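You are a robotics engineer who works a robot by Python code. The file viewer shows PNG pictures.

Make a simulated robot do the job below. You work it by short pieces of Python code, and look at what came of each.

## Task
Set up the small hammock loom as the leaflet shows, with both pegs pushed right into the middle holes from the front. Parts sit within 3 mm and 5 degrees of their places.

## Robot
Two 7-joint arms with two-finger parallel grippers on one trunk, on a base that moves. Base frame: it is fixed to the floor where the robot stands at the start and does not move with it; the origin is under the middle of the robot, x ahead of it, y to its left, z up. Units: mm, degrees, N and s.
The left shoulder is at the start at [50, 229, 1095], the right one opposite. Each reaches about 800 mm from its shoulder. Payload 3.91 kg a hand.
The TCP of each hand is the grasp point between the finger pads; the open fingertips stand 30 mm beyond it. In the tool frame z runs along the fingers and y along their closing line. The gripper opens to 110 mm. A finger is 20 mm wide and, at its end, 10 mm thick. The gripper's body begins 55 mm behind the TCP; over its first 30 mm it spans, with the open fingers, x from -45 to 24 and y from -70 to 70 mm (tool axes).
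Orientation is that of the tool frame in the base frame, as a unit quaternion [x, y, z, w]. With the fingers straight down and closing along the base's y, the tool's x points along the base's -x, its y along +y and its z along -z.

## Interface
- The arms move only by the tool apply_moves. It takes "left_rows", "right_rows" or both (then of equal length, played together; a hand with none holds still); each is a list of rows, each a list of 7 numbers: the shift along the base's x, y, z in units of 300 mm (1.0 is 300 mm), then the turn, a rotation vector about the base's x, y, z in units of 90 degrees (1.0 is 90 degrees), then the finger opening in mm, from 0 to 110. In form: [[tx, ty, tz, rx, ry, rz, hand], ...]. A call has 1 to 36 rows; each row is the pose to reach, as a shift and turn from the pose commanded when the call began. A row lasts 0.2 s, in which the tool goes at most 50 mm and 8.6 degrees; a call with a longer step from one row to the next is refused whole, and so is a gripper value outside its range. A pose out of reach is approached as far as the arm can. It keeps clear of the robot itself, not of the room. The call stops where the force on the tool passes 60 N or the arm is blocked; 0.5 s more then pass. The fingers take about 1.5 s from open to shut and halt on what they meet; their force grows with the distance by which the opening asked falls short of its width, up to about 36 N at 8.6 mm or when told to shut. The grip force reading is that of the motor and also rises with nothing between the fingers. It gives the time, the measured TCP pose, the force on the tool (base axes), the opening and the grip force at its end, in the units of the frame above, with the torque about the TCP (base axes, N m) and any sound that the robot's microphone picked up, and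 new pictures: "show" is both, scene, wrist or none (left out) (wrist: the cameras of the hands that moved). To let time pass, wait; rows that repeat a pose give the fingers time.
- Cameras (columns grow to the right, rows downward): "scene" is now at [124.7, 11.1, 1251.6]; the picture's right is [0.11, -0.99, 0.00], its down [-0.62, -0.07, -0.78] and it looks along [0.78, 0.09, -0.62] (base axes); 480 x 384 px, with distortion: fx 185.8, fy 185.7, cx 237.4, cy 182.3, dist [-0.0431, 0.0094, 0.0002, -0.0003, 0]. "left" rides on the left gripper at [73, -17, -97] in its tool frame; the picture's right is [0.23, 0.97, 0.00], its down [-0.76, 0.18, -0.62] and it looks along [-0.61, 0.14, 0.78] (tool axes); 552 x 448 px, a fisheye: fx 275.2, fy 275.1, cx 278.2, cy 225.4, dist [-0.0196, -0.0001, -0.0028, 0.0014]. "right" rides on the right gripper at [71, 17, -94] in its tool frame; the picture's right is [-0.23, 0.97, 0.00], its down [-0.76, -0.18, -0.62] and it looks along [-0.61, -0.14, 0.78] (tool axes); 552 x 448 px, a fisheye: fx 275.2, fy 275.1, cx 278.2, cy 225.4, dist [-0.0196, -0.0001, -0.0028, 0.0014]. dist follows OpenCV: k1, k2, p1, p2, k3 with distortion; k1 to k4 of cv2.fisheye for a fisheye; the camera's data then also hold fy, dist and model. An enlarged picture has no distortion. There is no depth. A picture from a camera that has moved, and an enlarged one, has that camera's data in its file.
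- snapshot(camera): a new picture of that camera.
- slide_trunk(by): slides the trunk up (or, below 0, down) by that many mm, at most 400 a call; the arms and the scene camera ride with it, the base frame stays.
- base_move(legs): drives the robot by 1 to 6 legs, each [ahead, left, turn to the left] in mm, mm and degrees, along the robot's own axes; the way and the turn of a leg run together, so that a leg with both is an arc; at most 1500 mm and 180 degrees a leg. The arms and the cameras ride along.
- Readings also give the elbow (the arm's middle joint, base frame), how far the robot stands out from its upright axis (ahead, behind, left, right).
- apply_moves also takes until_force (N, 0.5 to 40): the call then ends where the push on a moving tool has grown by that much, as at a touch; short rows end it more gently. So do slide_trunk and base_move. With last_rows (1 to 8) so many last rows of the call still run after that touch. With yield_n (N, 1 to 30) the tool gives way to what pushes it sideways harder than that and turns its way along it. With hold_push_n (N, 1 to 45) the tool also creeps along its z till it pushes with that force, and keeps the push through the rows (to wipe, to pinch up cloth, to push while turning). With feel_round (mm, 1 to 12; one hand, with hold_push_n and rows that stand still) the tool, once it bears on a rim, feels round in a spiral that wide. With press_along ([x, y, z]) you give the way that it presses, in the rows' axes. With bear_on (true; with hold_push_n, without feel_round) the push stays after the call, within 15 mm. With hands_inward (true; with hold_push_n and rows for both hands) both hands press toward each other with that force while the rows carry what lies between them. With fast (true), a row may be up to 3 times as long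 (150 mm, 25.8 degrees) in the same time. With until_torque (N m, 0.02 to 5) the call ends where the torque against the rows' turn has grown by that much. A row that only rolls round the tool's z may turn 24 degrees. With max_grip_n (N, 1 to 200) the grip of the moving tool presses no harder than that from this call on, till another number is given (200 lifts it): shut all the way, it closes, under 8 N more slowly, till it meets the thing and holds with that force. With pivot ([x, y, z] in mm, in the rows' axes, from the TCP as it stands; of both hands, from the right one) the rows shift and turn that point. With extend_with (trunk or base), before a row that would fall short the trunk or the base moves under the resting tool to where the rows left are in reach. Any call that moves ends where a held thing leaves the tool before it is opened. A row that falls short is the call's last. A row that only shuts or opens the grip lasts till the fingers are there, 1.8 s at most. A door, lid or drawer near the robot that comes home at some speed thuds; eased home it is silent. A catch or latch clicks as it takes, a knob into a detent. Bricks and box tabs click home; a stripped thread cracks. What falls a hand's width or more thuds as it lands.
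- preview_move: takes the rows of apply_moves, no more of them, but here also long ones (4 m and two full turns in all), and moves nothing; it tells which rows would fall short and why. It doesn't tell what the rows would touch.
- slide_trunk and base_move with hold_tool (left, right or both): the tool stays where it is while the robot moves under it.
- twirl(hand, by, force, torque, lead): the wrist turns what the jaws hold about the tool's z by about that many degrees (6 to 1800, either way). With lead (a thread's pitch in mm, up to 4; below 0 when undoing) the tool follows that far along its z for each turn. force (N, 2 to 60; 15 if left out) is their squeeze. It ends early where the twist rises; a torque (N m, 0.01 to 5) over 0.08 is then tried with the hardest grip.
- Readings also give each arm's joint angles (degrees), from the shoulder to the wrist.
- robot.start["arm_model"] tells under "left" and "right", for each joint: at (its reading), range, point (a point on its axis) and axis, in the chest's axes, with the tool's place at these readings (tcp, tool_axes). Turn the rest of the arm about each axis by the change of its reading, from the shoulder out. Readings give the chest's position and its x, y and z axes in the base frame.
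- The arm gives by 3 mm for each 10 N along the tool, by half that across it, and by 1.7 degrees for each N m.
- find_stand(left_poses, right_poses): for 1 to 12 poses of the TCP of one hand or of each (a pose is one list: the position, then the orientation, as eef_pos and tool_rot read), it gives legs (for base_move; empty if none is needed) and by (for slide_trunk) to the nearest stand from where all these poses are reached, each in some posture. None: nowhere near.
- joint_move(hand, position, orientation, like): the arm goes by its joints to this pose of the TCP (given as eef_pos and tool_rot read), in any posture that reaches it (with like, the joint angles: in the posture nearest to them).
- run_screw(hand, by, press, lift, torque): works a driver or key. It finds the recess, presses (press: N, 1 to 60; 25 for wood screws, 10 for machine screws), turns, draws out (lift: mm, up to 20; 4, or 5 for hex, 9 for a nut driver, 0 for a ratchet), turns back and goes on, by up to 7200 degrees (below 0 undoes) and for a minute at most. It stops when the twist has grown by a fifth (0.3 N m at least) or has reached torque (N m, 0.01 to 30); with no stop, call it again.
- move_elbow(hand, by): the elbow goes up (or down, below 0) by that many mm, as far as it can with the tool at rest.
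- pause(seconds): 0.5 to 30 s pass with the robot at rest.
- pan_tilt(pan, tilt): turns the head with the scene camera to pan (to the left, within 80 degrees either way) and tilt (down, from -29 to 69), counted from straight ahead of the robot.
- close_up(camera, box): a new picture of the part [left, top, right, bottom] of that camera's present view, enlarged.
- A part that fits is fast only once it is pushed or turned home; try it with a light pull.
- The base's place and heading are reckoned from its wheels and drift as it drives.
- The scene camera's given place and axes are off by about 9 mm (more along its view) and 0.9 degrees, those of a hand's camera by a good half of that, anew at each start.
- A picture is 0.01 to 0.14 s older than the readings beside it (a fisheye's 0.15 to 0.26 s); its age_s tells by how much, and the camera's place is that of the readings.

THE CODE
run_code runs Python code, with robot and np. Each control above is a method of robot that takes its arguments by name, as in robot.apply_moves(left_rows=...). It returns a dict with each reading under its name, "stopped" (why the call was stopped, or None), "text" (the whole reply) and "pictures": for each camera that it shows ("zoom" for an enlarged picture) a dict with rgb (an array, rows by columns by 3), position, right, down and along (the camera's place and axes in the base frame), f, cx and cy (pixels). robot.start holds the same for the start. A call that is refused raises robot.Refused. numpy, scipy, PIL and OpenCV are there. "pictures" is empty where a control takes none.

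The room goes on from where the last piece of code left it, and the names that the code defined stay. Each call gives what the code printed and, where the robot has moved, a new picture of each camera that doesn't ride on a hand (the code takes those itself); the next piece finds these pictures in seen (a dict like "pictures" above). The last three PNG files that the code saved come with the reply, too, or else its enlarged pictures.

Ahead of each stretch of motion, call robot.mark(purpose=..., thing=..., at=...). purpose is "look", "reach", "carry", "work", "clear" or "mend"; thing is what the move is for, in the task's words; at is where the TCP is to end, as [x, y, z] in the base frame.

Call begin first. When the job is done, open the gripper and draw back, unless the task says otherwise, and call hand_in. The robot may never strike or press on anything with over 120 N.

Request:
begin()

```text
The code runs in /workdir/runs/start0.
time_s: 0.0
left_eef_pos: [309.7, 170.2, 1129.4]
left_tool_rot: [-0.001, 1.0, 0.0, -0.001]
left_wrist_force: [-0.3, 0.5, 0.5]
left_moment: [-0.02, -0.03, -0.02]
left_width: 109.7
left_finger_force: 0.1
left_joint angles: [109.6, 44.4, -65.0, 118.1, -56.5, 115.2, -95.4]
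left_elbow: [264.3, 432.4, 1181.1]
right_eef_pos: [408.9, -82.8, 1155.2]
right_tool_rot: [0.0, 1.0, 0.0, 0.0]
right_wrist_force: [0.5, 0.2, -0.1]
right_moment: [-0.05, -0.01, -0.01]
right_width: 109.8
right_finger_force: 0.1
right_joint angles: [112.2, 23.7, -72.5, 89.7, -67.6, 115.2, -105.7]
right_elbow: [316.3, -333.9, 1208.6]
trunk travel left (down, up): [-315.0, 188.0]
robot x, y, heading: [0.1, 1.4, -0.1]
stands out: [453.0, 295.0, 501.0, 404.0]
chest position: [0.2, -0.2, 1094.0]
chest axes: [[1.0, 0.0, 0.0], [0.0, 1.0, 0.0], [0.0, 0.0, 1.0]]
head pan, tilt: [6.6, 38.4]
at 0 s; pictures: scene
```

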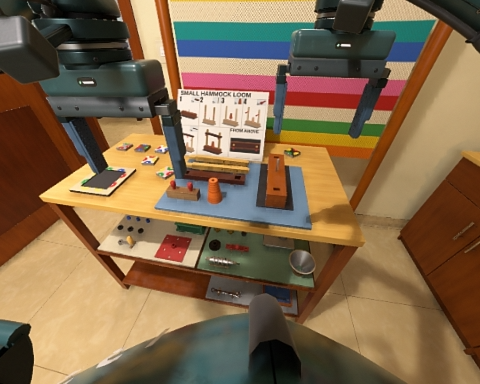

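```python
from PIL import Image
def save(p,name,scale=1):
    im=Image.fromarray(p['rgb'])
    if scale!=1: im=im.resize((int(im.width*scale),int(im.height*scale)),Image.LANCZOS)
    im.save(name)
r=robot.close_up(camera='scene',box=[170,82,276,167]); z1=r['pictures']['zoom']; print(r['text']); print(z1['rgb'].shape,{k:v for k,v in z1.items() if k!='rgb'})
save(z1,'a.png')
r=robot.close_up(camera='scene',box=[150,130,320,240]); z2=r['pictures']['zoom']; save(z2,'b.png')
print(robot.start.keys())
print(robot.start['arm_model'])
```

```text
4.42 times; it has an f, cx and cy of its own
(384, 480, 3) {'position': array([ 124.7,   11.1, 1251.6]), 'right': array([ 0.1146, -0.9934,  0.    ]), 'down': array([-0.6164, -0.0711, -0.7842]), 'along': array([ 0.779 ,  0.0899, -0.6205]), 'f': 821.7, 'cx': 304.9, 'cy': 451.5, 'age_s': 0.029}
dict_keys(['stopped', 'text', 'time_s', 'left_eef_pos', 'left_tool_rot', 'left_wrist_force', 'left_moment', 'left_width', 'left_finger_force', 'left_joint angles', 'left_elbow', 'right_eef_pos', 'right_tool_rot', 'right_wrist_force', 'right_moment', 'right_width', 'right_finger_force', 'right_joint angles', 'right_elbow', 'trunk travel left (down, up)', 'robot x, y, heading', 'stands out', 'chest position', 'chest axes', 'head pan, tilt', 'pictures', 'arm_model'])
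{'left': {'at': [109.64, 44.45, -65.03, 118.1, -56.5, 115.16, -95.37], 'range': [[-66.0, 170.0], [-23.0, 147.0], [-147.0, 147.0], [2.0, 144.0], [-164.0, 164.0], [-115.0, 115.0], [-172.0, 172.0]], 'point': [[50.0, 164.6, 0.0], [50.0, 229.0, 0.0], [112.5, 294.1, 22.3], [267.6, 433.1, 86.6], [291.9, 352.9, 137.5], [309.4, 169.2, 224.3], [309.4, 169.1, 169.3]], 'axis': [[0.0, -1.0, 0.0], [-0.336, 0.0, 0.9418], [-0.6724, -0.7002, -0.2399], [0.583, -0.3013, -0.7545], [-0.0855, 0.9007, -0.4259], [0.9955, 0.0945, -0.0001], [0.0, 0.0008, 1.0]], 'slides': [False, False, False, False, False, False, False], 'tcp': [309.4, 169.0, 34.3], 'tool_axes': [[-1.0, -0.0009, 0.0], [-0.0009, 1.0, -0.0008], [0.0, -0.0008, -1.0]]}, 'right': {'at': [112.25, 23.73, -72.51, 89.68, -67.6, 115.16, -105.71], 'range': [[-66.0, 170.0], [-23.0, 147.0], [-147.0, 147.0], [2.0, 144.0], [-164.0, 164.0], [-115.0, 115.0], [-172.0, 172.0]], 'point': [[50.0, -164.6, 0.0], [50.0, -229.0, 0.0], [128.8, -266.4, 32.2], [317.5, -336.3, 115.9], [358.0, -260.8, 163.6], [408.2, -83.2, 250.4], [408.2, -83.1, 195.4]], 'axis': [[0.0, -1.0, 0.0], [0.3786, 0.0, -0.9256], [0.8473, -0.4024, 0.3466], [-0.4731, -0.2752, 0.8369], [0.2461, 0.8709, 0.4254], [-0.9624, 0.2716, 0.0006], [-0.0005, 0.0004, -1.0]], 'slides': [False, False, False, False, False, False, False], 'tcp': [408.1, -83.1, 60.4], 'tool_axes': [[-1.0, 0.0009, 0.0005], [0.0009, 1.0, 0.0004], [-0.0005, 0.0004, -1.0]]}}
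at 0 s; pictures: a.png, b.png
```

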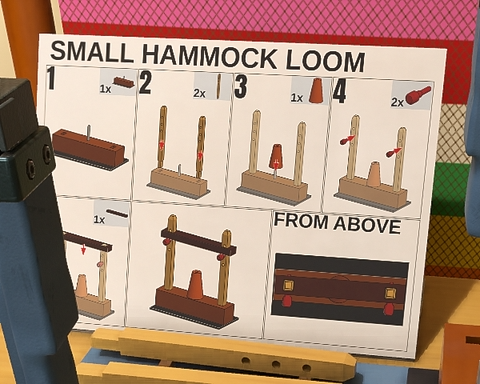

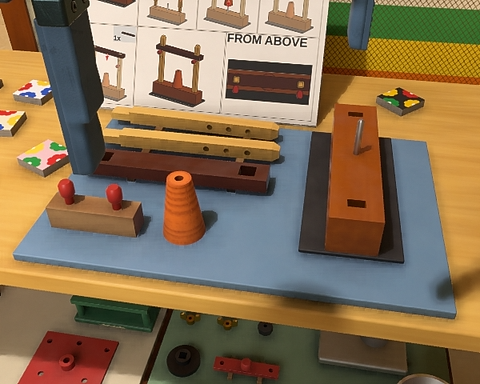

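```python
def zoom(box,cam='scene',name=None,scale=2):
    r=robot.close_up(camera=cam,box=box); p=r['pictures']['zoom']
    if name: save(p,name,scale)
    return p
a=zoom([178,95,228,135],name='a.png')
b=zoom([218,95,268,135],name='b.png')
c=zoom([180,122,230,162],name='c.png')
```

```text
at 0 s; pictures: a.png, b.png, c.png
```

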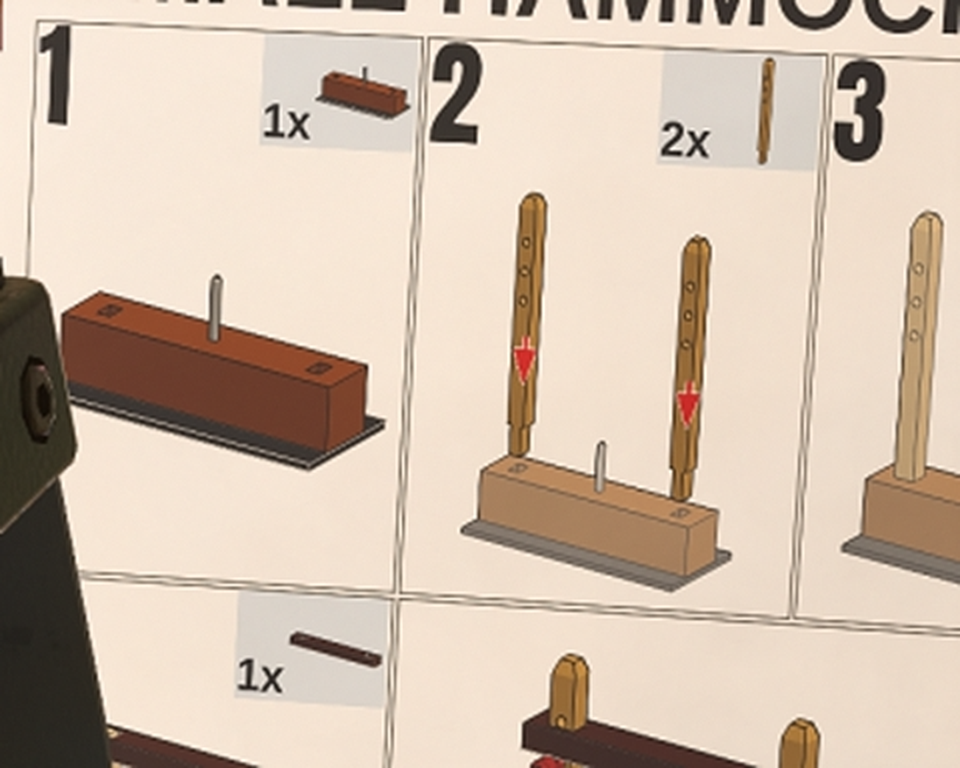

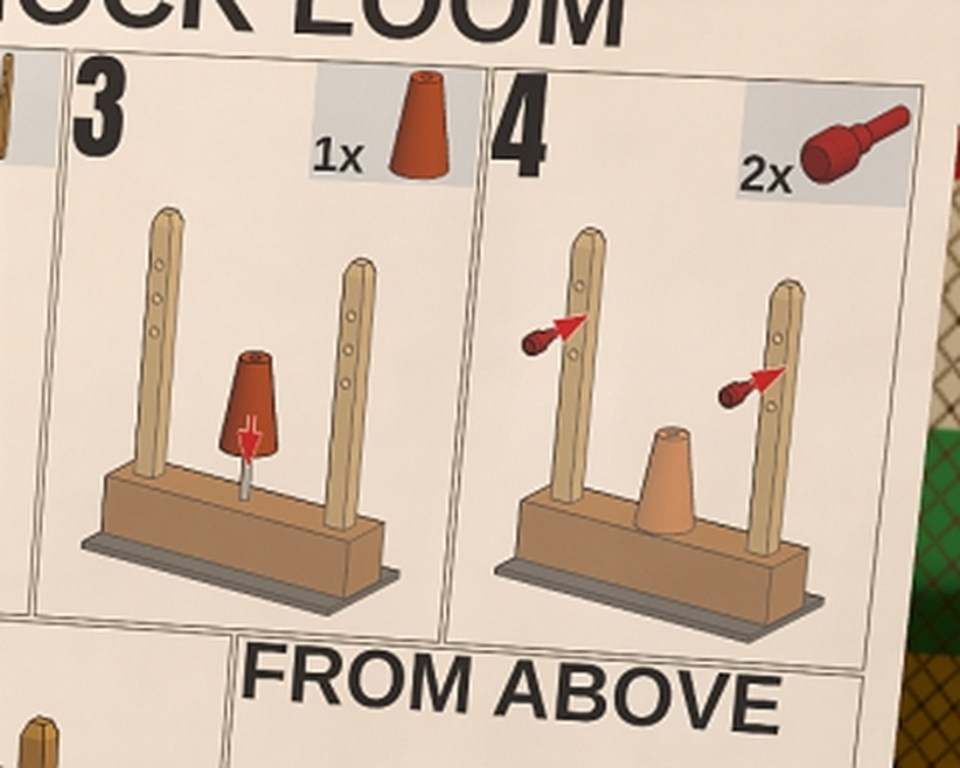

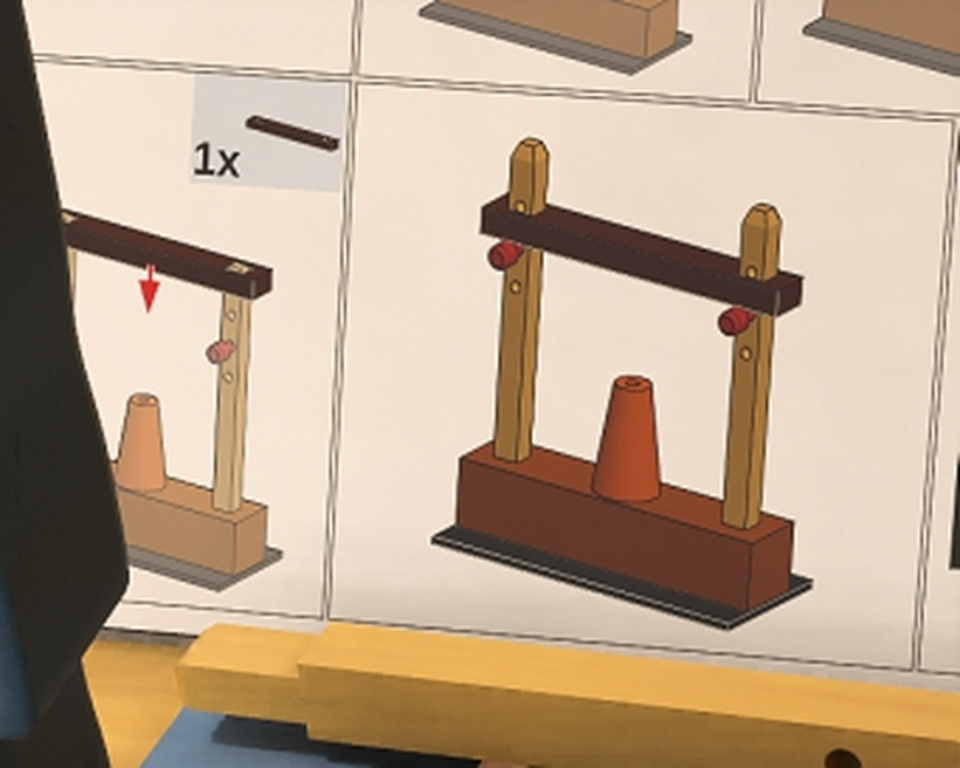

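```python
a=zoom([222,124,270,162],name='a.png')
L0=robot.snapshot(camera='left')['pictures']['left']; save(L0,'b.png',2)
R0=robot.snapshot(camera='right')['pictures']['right']; save(R0,'c.png',2)
print({k:v for k,v in L0.items() if k!='rgb'})
print({k:v for k,v in R0.items() if k!='rgb'})
print({k:v for k,v in robot.start['pictures']['scene'].items() if k!='rgb'})
```

```text
{'position': array([ 235.8,  152.3, 1225.5]), 'right': array([-2.283e-01,  9.736e-01, -4.000e-04]), 'down': array([0.7618, 0.1788, 0.6226]), 'along': array([ 0.6062,  0.1417, -0.7826]), 'f': 275.2, 'cx': 278.2, 'cy': 225.4, 'fy': 275.1, 'dist': array([-0.0196, -0.0001, -0.0028,  0.0014]), 'model': 'fisheye', 'age_s': 0.178}
{'position': array([ 337.3,  -67.1, 1250.2]), 'right': array([ 2.275e-01,  9.737e-01, -6.000e-04]), 'down': array([ 0.7612, -0.1774,  0.6239]), 'along': array([ 0.6074, -0.1424, -0.7815]), 'f': 275.2, 'cx': 278.2, 'cy': 225.4, 'fy': 275.1, 'dist': array([-0.0196, -0.0001, -0.0028,  0.0014]), 'model': 'fisheye', 'age_s': 0.169}
{'position': array([ 124.7,   11.1, 1251.6]), 'right': array([ 0.1146, -0.9934,  0.    ]), 'down': array([-0.6164, -0.0711, -0.7842]), 'along': array([ 0.779 ,  0.0899, -0.6205]), 'f': 185.8, 'cx': 237.4, 'cy': 182.3, 'fy': 185.7, 'dist': array([-0.0431,  0.0094,  0.0002, -0.0003,  0.    ]), 'model': 'radial', 'age_s': 0.029}
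at 0 s; pictures: a.png, b.png, c.png
```

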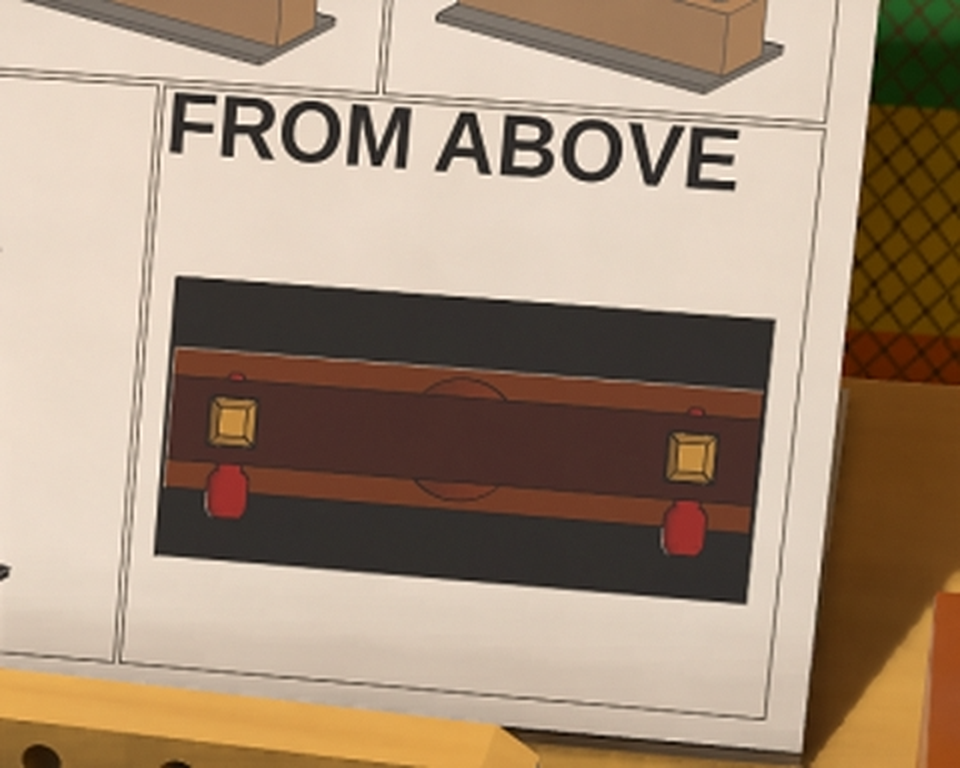

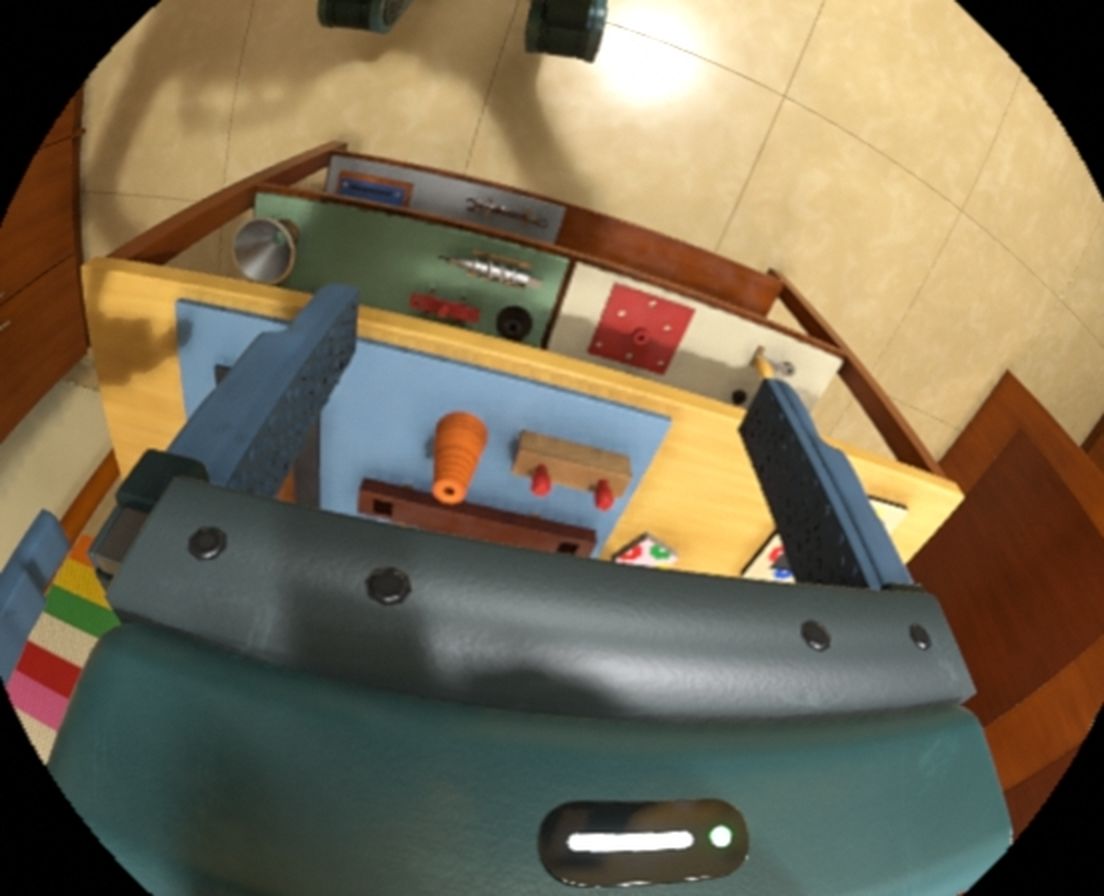

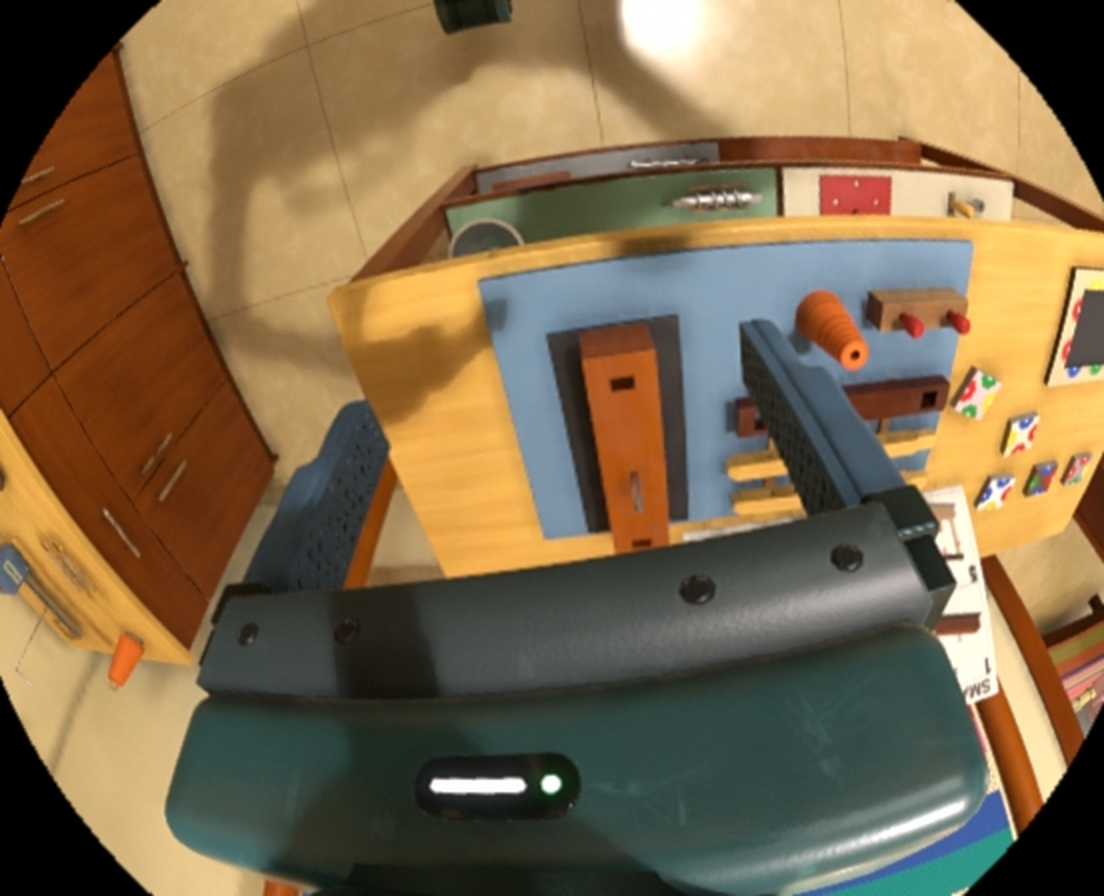

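```python
S_base=zoom([235,148,315,212],name='a.png')
S_posts=zoom([180,142,255,202],name='b.png')
S_pegs=zoom([160,162,230,218],name='c.png')
for p in (S_base,S_posts,S_pegs): print({k:v for k,v in p.items() if k!='rgb'})
```

```text
{'position': array([ 124.7,   11.1, 1251.6]), 'right': array([ 0.1146, -0.9934,  0.    ]), 'down': array([-0.6164, -0.0711, -0.7842]), 'along': array([ 0.779 ,  0.0899, -0.6205]), 'f': 1104.4, 'cx': 14.2, 'cy': 205.7, 'age_s': 0.029}
{'position': array([ 124.7,   11.1, 1251.6]), 'right': array([ 0.1146, -0.9934,  0.    ]), 'down': array([-0.6164, -0.0711, -0.7842]), 'along': array([ 0.779 ,  0.0899, -0.6205]), 'f': 1181.9, 'cx': 367.6, 'cy': 258.1, 'age_s': 0.029}
{'position': array([ 124.7,   11.1, 1251.6]), 'right': array([ 0.1146, -0.9934,  0.    ]), 'down': array([-0.6164, -0.0711, -0.7842]), 'along': array([ 0.779 ,  0.0899, -0.6205]), 'f': 1262.4, 'cx': 530.3, 'cy': 139.0, 'age_s': 0.029}
at 0 s; pictures: a.png, b.png, c.png
```

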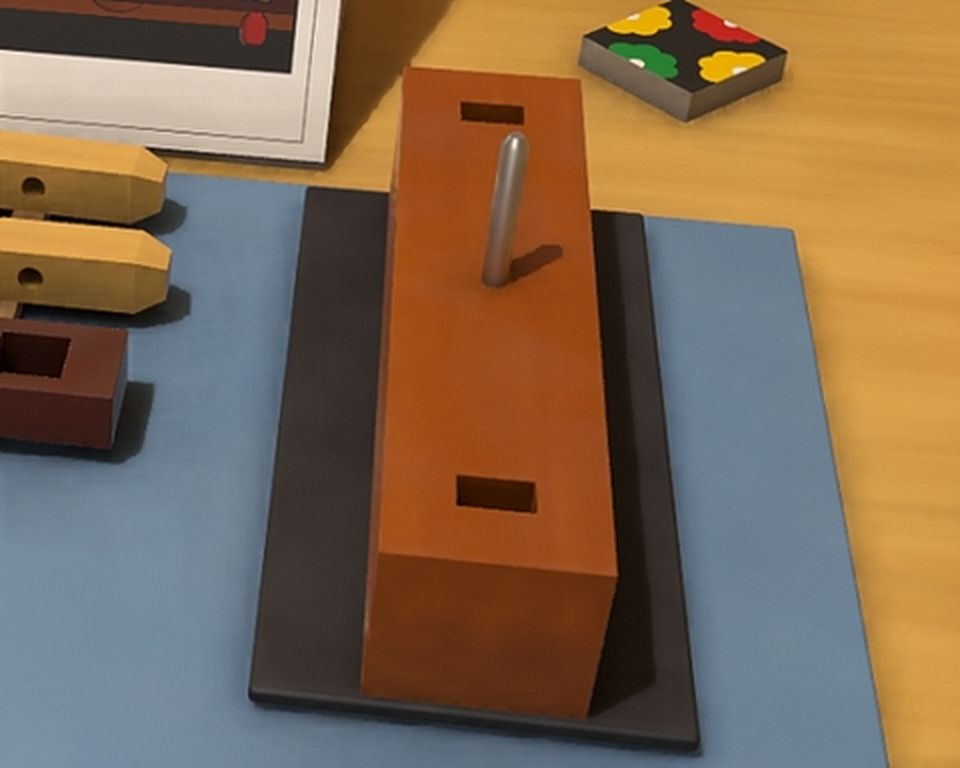

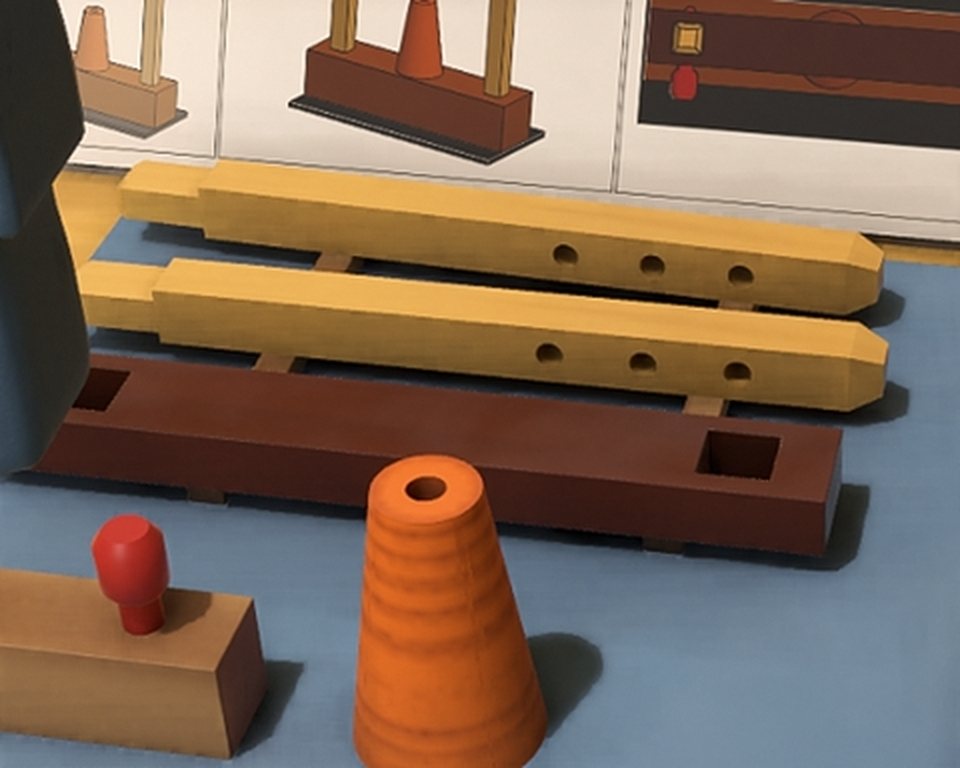

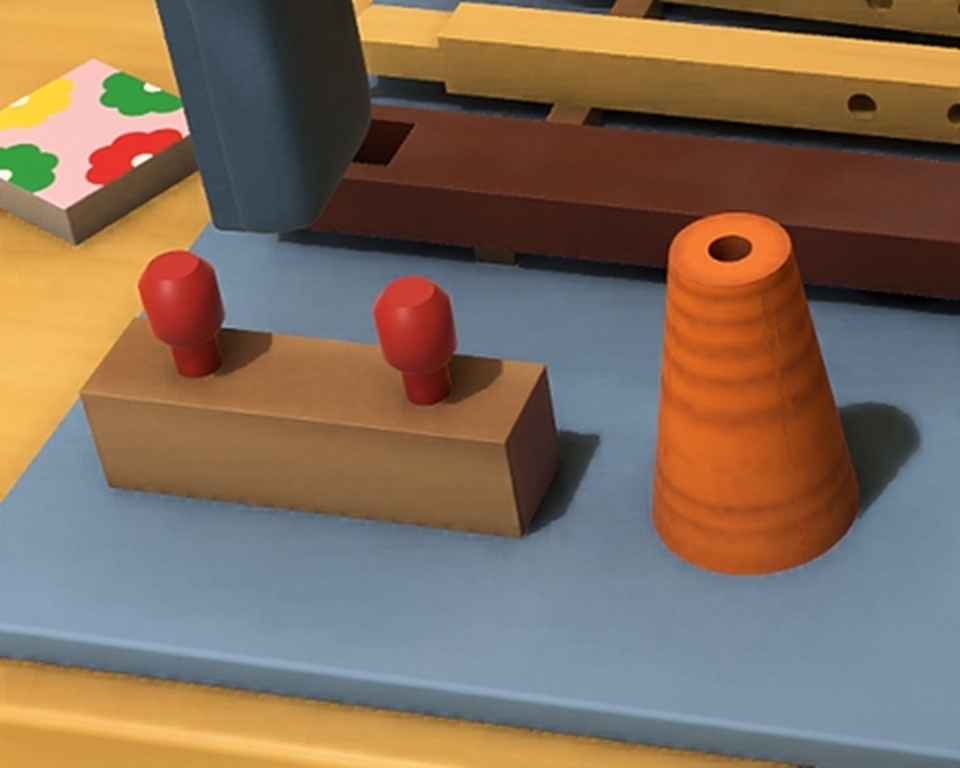

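```python
R_base=zoom([235,145,395,285],cam='right',name='a.png')
R_parts=zoom([350,125,510,265],cam='right',name='b.png')
L_parts=zoom([170,170,340,300],cam='left',name='c.png')
for p in (R_base,R_parts,L_parts): print({k:v for k,v in p.items() if k!='rgb'}, p['rgb'].shape)
```

```text
{'position': array([ 337.3,  -67.1, 1250.2]), 'right': array([ 2.275e-01,  9.737e-01, -6.000e-04]), 'down': array([ 0.7612, -0.1774,  0.6239]), 'along': array([ 0.6074, -0.1424, -0.7815]), 'f': 872.4, 'cx': 142.2, 'cy': 313.9, 'age_s': 0.169} (552, 552, 3)
{'position': array([ 337.3,  -67.1, 1250.2]), 'right': array([ 2.275e-01,  9.737e-01, -6.000e-04]), 'down': array([ 0.7612, -0.1774,  0.6239]), 'along': array([ 0.6074, -0.1424, -0.7815]), 'f': 566.4, 'cx': -152.3, 'cy': 372.0, 'age_s': 0.169} (552, 552, 3)
{'position': array([ 235.8,  152.3, 1225.5]), 'right': array([-2.283e-01,  9.736e-01, -4.000e-04]), 'down': array([0.7618, 0.1788, 0.6226]), 'along': array([ 0.6062,  0.1417, -0.7826]), 'f': 832.4, 'cx': 356.4, 'cy': 242.9, 'age_s': 0.178} (552, 552, 3)
at 0 s; pictures: a.png, b.png, c.png
```

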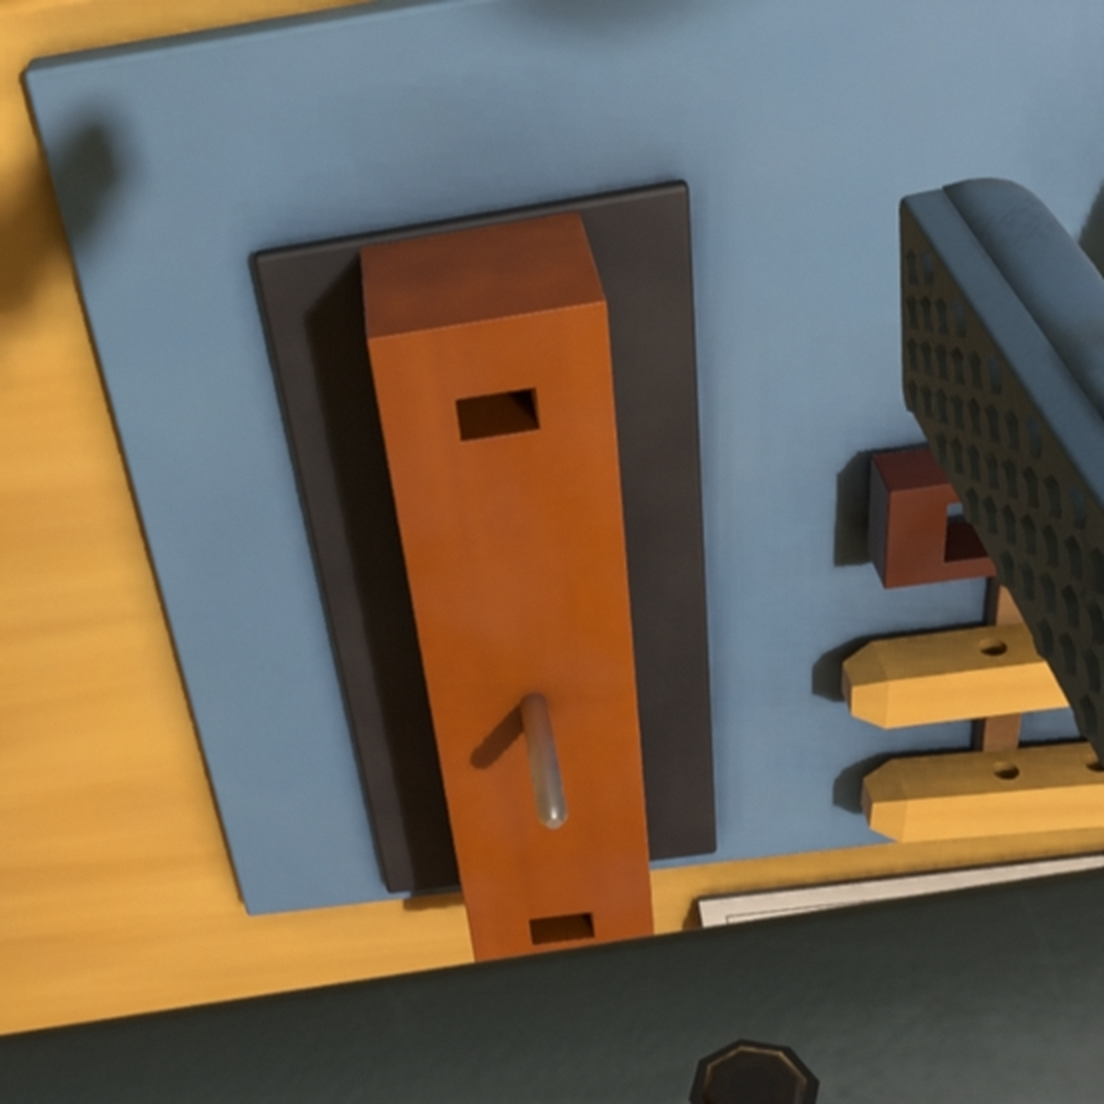

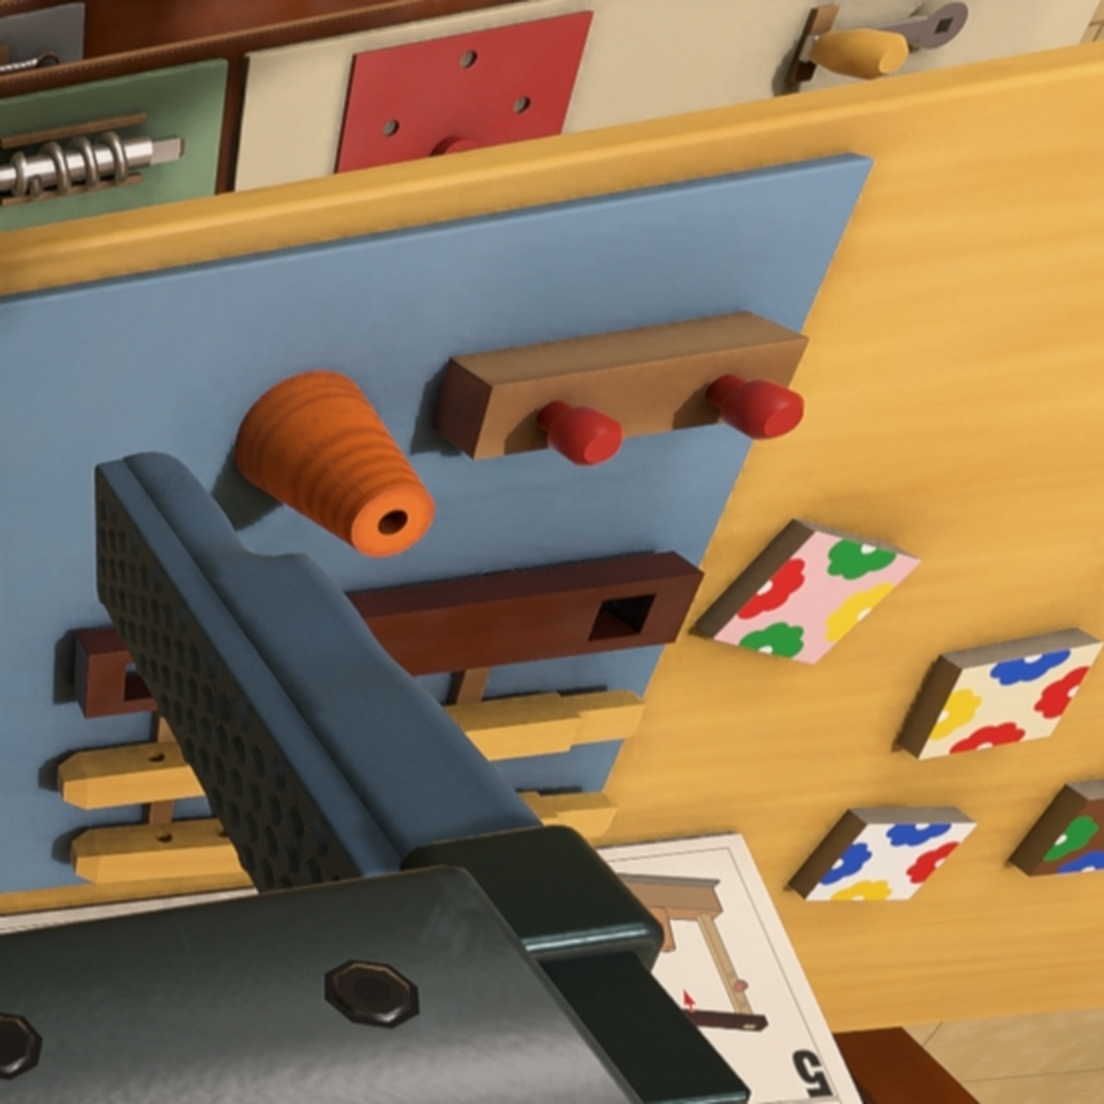

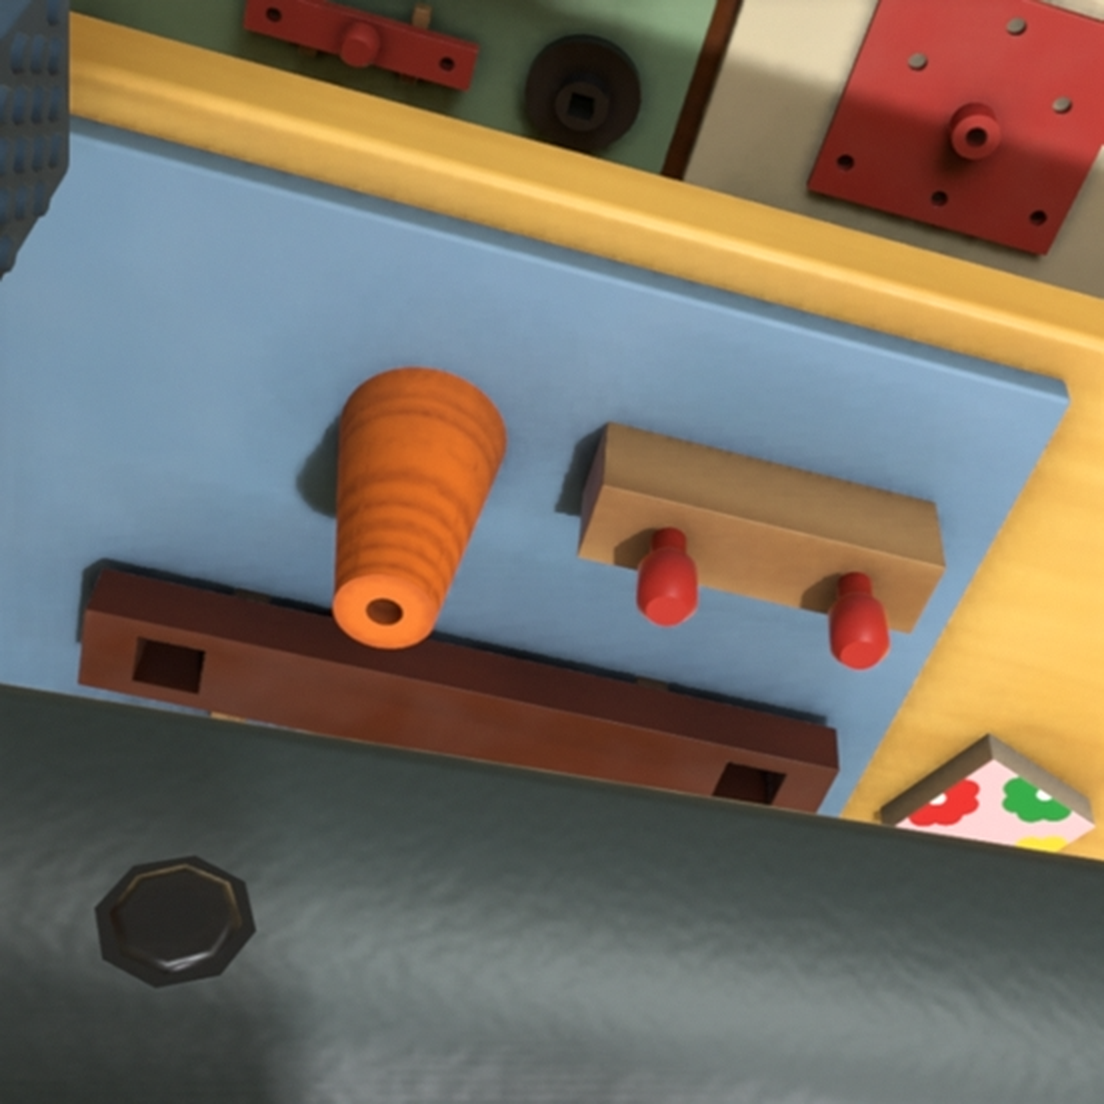

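```python
import cv2
from scipy.spatial.transform import Rotation as Rot
np.set_printoptions(precision=2,suppress=True,linewidth=160)
def ray(p,uv,s=2):
    u=(uv[0]+0.5)/s-0.5; v=(uv[1]+0.5)/s-0.5
    d=p['along']+p['right']*(u-p['cx'])/p['f']+p['down']*(v-p['cy'])/p['f']
    return np.array(p['position'],float),d/np.linalg.norm(d)
def tri(obs):
    A=np.zeros((3,3));b=np.zeros(3);rs=[ray(p,uv) for p,uv in obs]
    for o,d in rs:
        M=np.eye(3)-np.outer(d,d);A+=M;b+=M@o
    X=np.linalg.solve(A,b)
    return X,np.array([np.linalg.norm(np.cross(X-o,d)) for o,d in rs])
def onz(p,uv,z,s=2):
    o,d=ray(p,uv,s);return o+d*(z-o[2])/d[2]
pts={
'b_nl':[(S_base,(380,551)),(R_base,(606,301))],
'b_nr':[(S_base,(616,576)),(R_base,(368,339))],
'm1_nl':[(S_base,(456,506)),(R_base,(535,388))],
'm1_nr':[(S_base,(537,513)),(R_base,(456,400))],
'm1_fr':[(S_base,(535,481)),(R_base,(461,440))],
'm1_fl':[(S_base,(457,475)),(R_base,(539,429))],
'm2_nl':[(S_base,(461,121)),(R_base,(593,912))],
'm2_nr':[(S_base,(524,124)),(R_base,(529,919))],
'm2_fr':[(S_base,(523,104)),(R_base,(532,945))],
'm2_fl':[(S_base,(461,101)),(R_base,(595,938))],
'pl_nl':[(S_base,(249,692)),(R_base,(688,184))],
'pl_nr':[(S_base,(698,741)),(R_base,(254,257))],
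'pl_fl':[(S_base,(307,186)),(R_base,(717,851))],
'mat_fr':[(S_base,(793,230)),(R_base,(248,914))],
'pin_top':[(S_base,(515,140)),(R_base,(552,818))],
'cone_top':[(S_pegs,(730,248)),(R_parts,(393,522)),(L_parts,(384,611))],
'peg1_top':[(S_pegs,(410,292)),(R_parts,(601,446)),(L_parts,(665,610))],
'peg2_top':[(S_pegs,(173,266)),(R_parts,(784,419)),(L_parts,(860,654))],
'blk_nr':[(S_pegs,(505,444)),(R_parts,(492,386)),(L_parts,(604,486))],
'blk_nl':[(S_pegs,(81,392)),(R_parts,(808,338)),(L_parts,(945,567))],
'blk_fr':[(S_pegs,(546,365)),(R_parts,(474,458)),(L_parts,(579,556))],
'bar_nr':[(S_posts,(826,503)),(R_base,(889,491)),(L_parts,(86,610))],
'bar_fr':[(S_posts,(841,428)),(R_base,(886,588)),(L_parts,(79,683))],
'h1_top':[(S_posts,(736,372)),(R_base,(993,647))],
'h2_top':[(S_posts,(740,275)),(R_base,(1006,770))],
'bar_nl':[(R_parts,(703,573)),(L_parts,(838,770))],
'mat_nl':[(R_parts,(873,160)),(L_parts,(1069,398))],
}
for k,o in pts.items(): print(k,*tri(o))
```

```text
b_nl [552.44 -33.7  871.68] [4.13 4.13]
b_nr [547.66 -91.98 874.28] [3.64 3.64]
m1_nl [572.64 -53.77 871.65] [4.17 4.17]
m1_nr [569.91 -73.92 873.96] [3.77 3.77]
m1_fr [581.18 -74.28 875.23] [4.14 4.14]
m1_fl [584.36 -54.42 872.49] [4.26 4.26]
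m2_nl [770.38 -62.65 870.96] [4.52 4.52]
m2_nr [764.73 -82.69 874.65] [4.69 4.69]
m2_fr [777.34 -83.3  874.74] [4.93 4.93]
m2_fl [782.8  -63.29 871.24] [4.77 4.77]
pl_nl [555.45  -3.78 813.76] [4.26 4.26]
pl_nr [ 545.9  -121.47  820.27] [3.12 3.12]
pl_fl [812.34 -15.54 815.06] [4.79 4.79]
mat_fr [ 801.87 -185.89  817.59] [3.77 3.77]
pin_top [672.09 -68.31 923.44] [5.02 5.02]
cone_top [576.33 135.99 884.58] [9.22 5.08 9.  ]
peg1_top [575.96 216.63 863.74] [9.47 5.02 8.41]
peg2_top [581.43 279.15 861.8 ] [9.32 4.76 7.98]
blk_nr [559.63 193.02 831.77] [9.15 5.16 9.  ]
blk_nl [569.48 306.19 828.2 ] [9.4  4.97 8.5 ]
blk_fr [588.02 190.58 833.37] [9.07 4.96 9.07]
bar_nr [644.28  40.29 837.12] [8.33 5.38 9.57]
bar_fr [677.69  38.48 838.84] [ 8.68  5.64 10.03]
h1_top [732.12  76.79 822.15] [5.41 5.41]
h2_top [788.88  82.12 821.79] [5.36 5.36]
bar_nl [679.93 304.16 812.3 ] [3.66 3.66]
mat_nl [527.55 343.75 773.38] [4.73 4.73]
at 0 s; pictures: none, as the robot has not moved
```

```python
def fray(p,uv,s=1):
    u=(uv[0]+0.5)/s-0.5; v=(uv[1]+0.5)/s-0.5
    K=np.array([[p['f'],0,p['cx']],[0,p.get('fy',p['f']),p['cy']],[0,0,1]])
    if p.get('model')=='fisheye':
        x=(u-p['cx'])/p['f'];y=(v-p['cy'])/p['fy'];td=np.hypot(x,y);t=td;k=p['dist']
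        for i in range(20): t=td/(1+k[0]*t**2+k[1]*t**4+k[2]*t**6+k[3]*t**8)
        c=np.array([np.sin(t)*x/td,np.sin(t)*y/td,np.cos(t)])
    elif p.get('model')=='radial':
        q=cv2.undistortPoints(np.array([[[u,v]]],float),K,np.array(p['dist']))[0,0];c=np.array([q[0],q[1],1])
    else: c=np.array([(u-p['cx'])/p['f'],(v-p['cy'])/p['f'],1])
    return c/np.linalg.norm(c)
def ray(p,uv,s=2):
    c=fray(p,uv,s); d=p['right']*c[0]+p['down']*c[1]+p['along']*c[2]
    return np.array(p['position'],float),d/np.linalg.norm(d)
for z in (0,60,120):
    print(z,onz(L0,(565,58),z),onz(L0,(355,32),z),onz(R0,(475,28),z))
print('table front edge',onz(L0,(85,262),800),onz(L0,(962,490),800),onz(R0,(330,292),800))
print('legs',onz(L0,(340,143),0),onz(R0,(472,167),0),onz(L0,(775,270),0),onz(R0,(903,139),0))
S0=robot.start['pictures']['scene']
print('leaflet bottom',onz(S_base,(327,165),805), tri([(z1,(39*2,34*2)),(R0,(997,700))]))
a=zoom([130,0,330,100],cam='left',name='a.png')
b=zoom([260,20,410,140],name='b.png')
c=zoom([40,60,200,190],name='c.png')
```

```text
0 [171.85 153.92   0.  ] [ 172.05 -304.82    0.  ] [ 162.28 -203.58   -0.  ]
60 [174.98 153.84  60.  ] [ 175.17 -282.44   60.  ] [ 170.68 -197.03   60.  ]
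120 [178.11 153.76 120.  ] [ 178.3  -260.06  120.  ] [ 179.08 -190.48  120.  ]
table front edge [ 432.06 -307.92  800.  ] [506.18 769.77 800.  ] [ 457.44 -309.51  800.  ]
legs [ 438.21 -298.83    0.  ] [ 478.07 -294.66    0.  ] [513.09 763.13   0.  ] [545.27 756.98   0.  ]
leaflet bottom [848.33 -19.26 805.  ] (array([1111.33,  429.94, 1044.98]), array([0.78, 0.78]))
at 0 s; pictures: a.png, b.png, c.png
```

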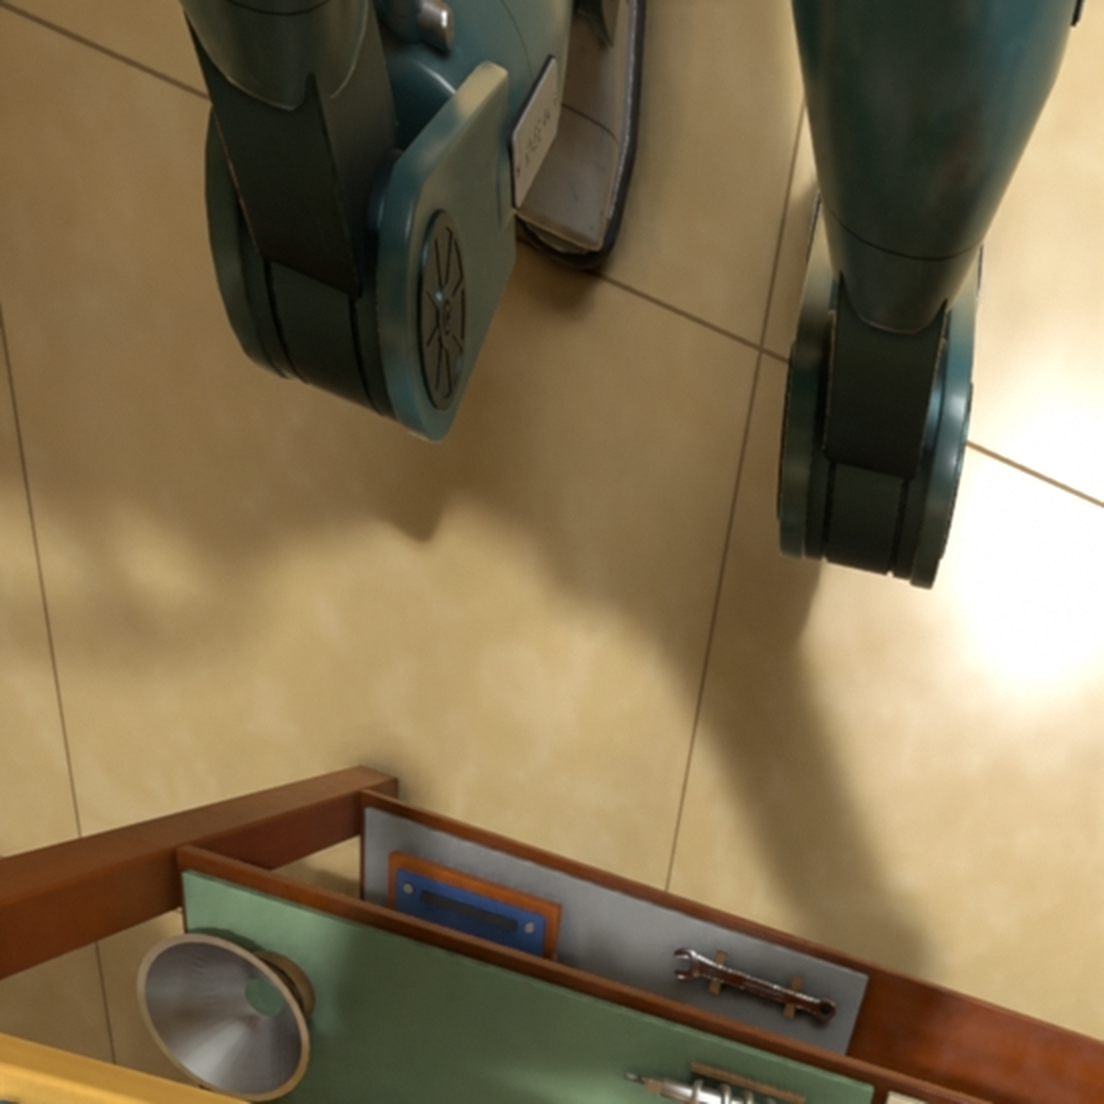

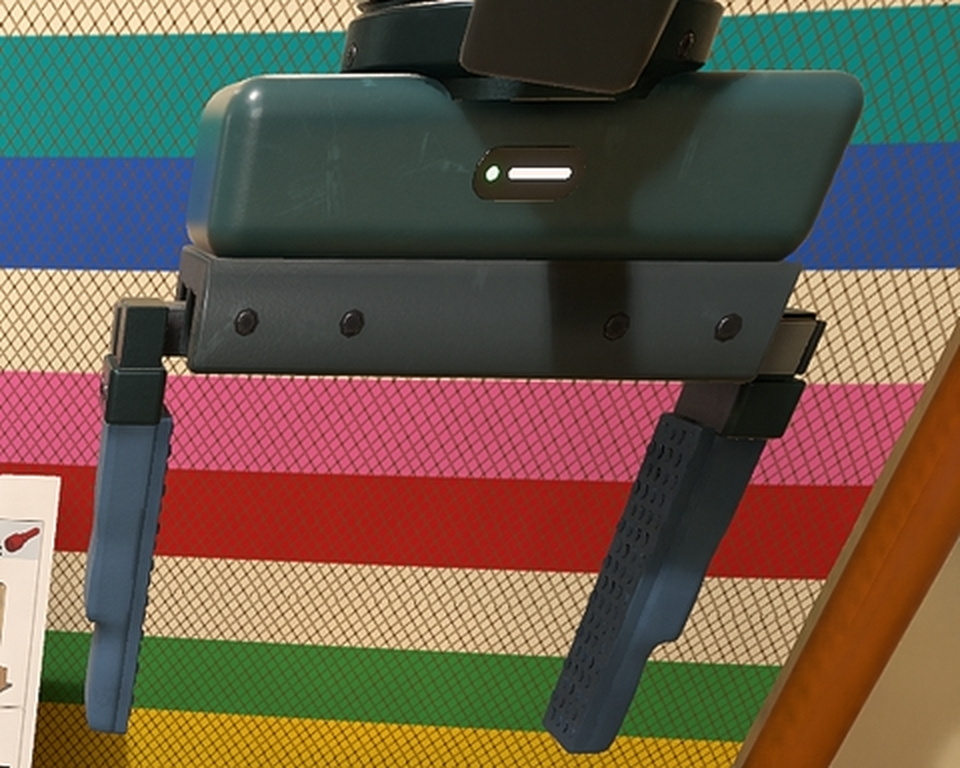

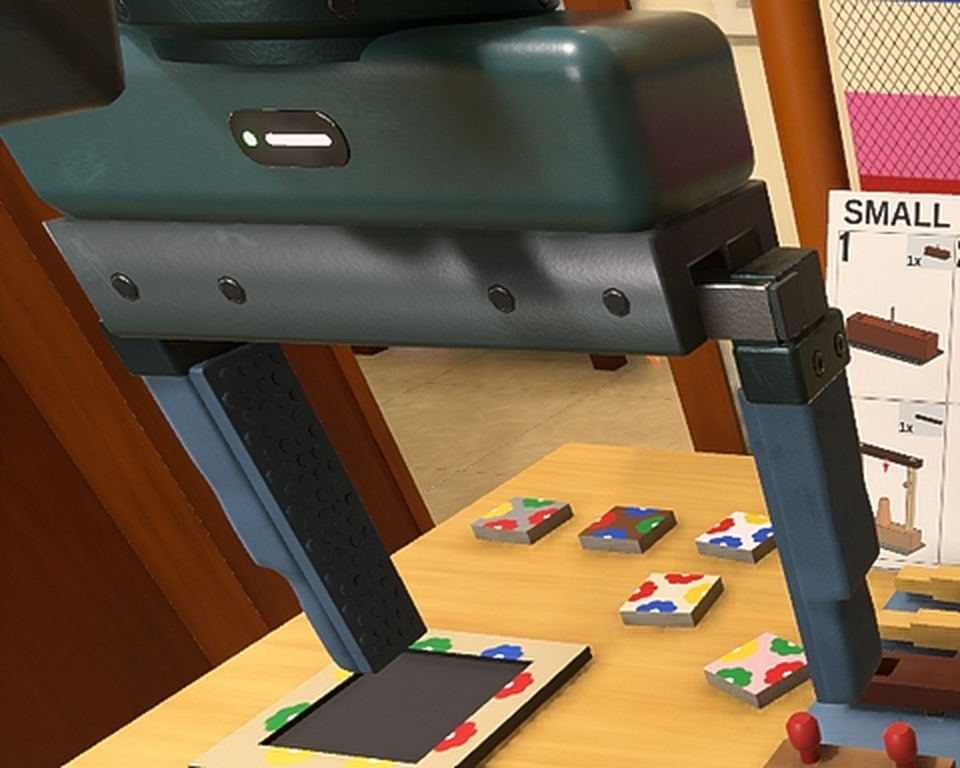

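```python
S_rh=b;S_lh=c;L_knee=a
Lf1=zoom([120,120,220,220],cam='left'); Lf2=zoom([340,160,440,260],cam='left')
Rf1=zoom([125,175,225,275],cam='right'); Rf2=zoom([340,135,440,235],cam='right')
def mont(ps,name,s=1):
    ims=[Image.fromarray(p['rgb']) for p in ps]
    ims=[i.resize((int(i.width*s),int(i.height*s)),Image.LANCZOS) for i in ims]
    W=sum(i.width for i in ims);H=max(i.height for i in ims);M=Image.new('RGB',(W,H));x=0
    for i in ims: M.paste(i,(x,0));x+=i.width
    M.save(name)
def proj(p,X):
    d=np.atleast_2d(X)-p['position'];c=np.stack([d@p['right'],d@p['down'],d@p['along']],1)
    if p.get('model')=='fisheye':
        r=np.hypot(c[:,0],c[:,1]);t=np.arctan2(r,c[:,2]);k=p['dist'];td=t*(1+k[0]*t**2+k[1]*t**4+k[2]*t**6+k[3]*t**8)
        return np.stack([p['cx']+p['f']*td*c[:,0]/r,p['cy']+p['fy']*td*c[:,1]/r],1)
    return np.stack([p['cx']+p['f']*c[:,0]/c[:,2],p['cy']+p['f']*c[:,1]/c[:,2]],1)
st=robot.start
for h,ps in (('left',(Lf1,Lf2)),('right',(Rf1,Rf2))):
    R=Rot.from_quat(st[h+'_tool_rot']).as_matrix();t=np.array(st[h+'_eef_pos'])
    p=ps[0]; print(h,R.T@(p['position']-t), np.round(R.T@np.stack([p['right'],p['down'],p['along']],1),4).tolist())
    for p,sg in zip(ps,(-1,1)):
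        print(proj(p,np.array([[10,55*sg,30],[-10,55*sg,30]])@R.T+t))
mont([Lf1,Lf2],'a.png');mont([Rf1,Rf2],'b.png')
print(robot.snapshot(camera='left').keys())
```

```text
left [ 74.13 -17.75 -95.95] [[0.2264, -0.7609, -0.608], [0.9741, 0.1773, 0.1405], [0.0009, -0.6241, 0.7814]]
[[358.98 237.71]
 [360.06 384.88]]
[[183.8  218.68]
 [114.92 343.35]]
right [ 71.6  15.7 -95. ] [[-0.2275, -0.7612, -0.6074], [0.9737, -0.1774, -0.1424], [0.0006, -0.6239, 0.7815]]
[[324.66 117.55]
 [397.48 251.33]]
[[202.8  140.43]
 [199.85 294.06]]
dict_keys(['stopped', 'text', 'taken', 'pictures'])
at 0 s; pictures: a.png, b.png
```

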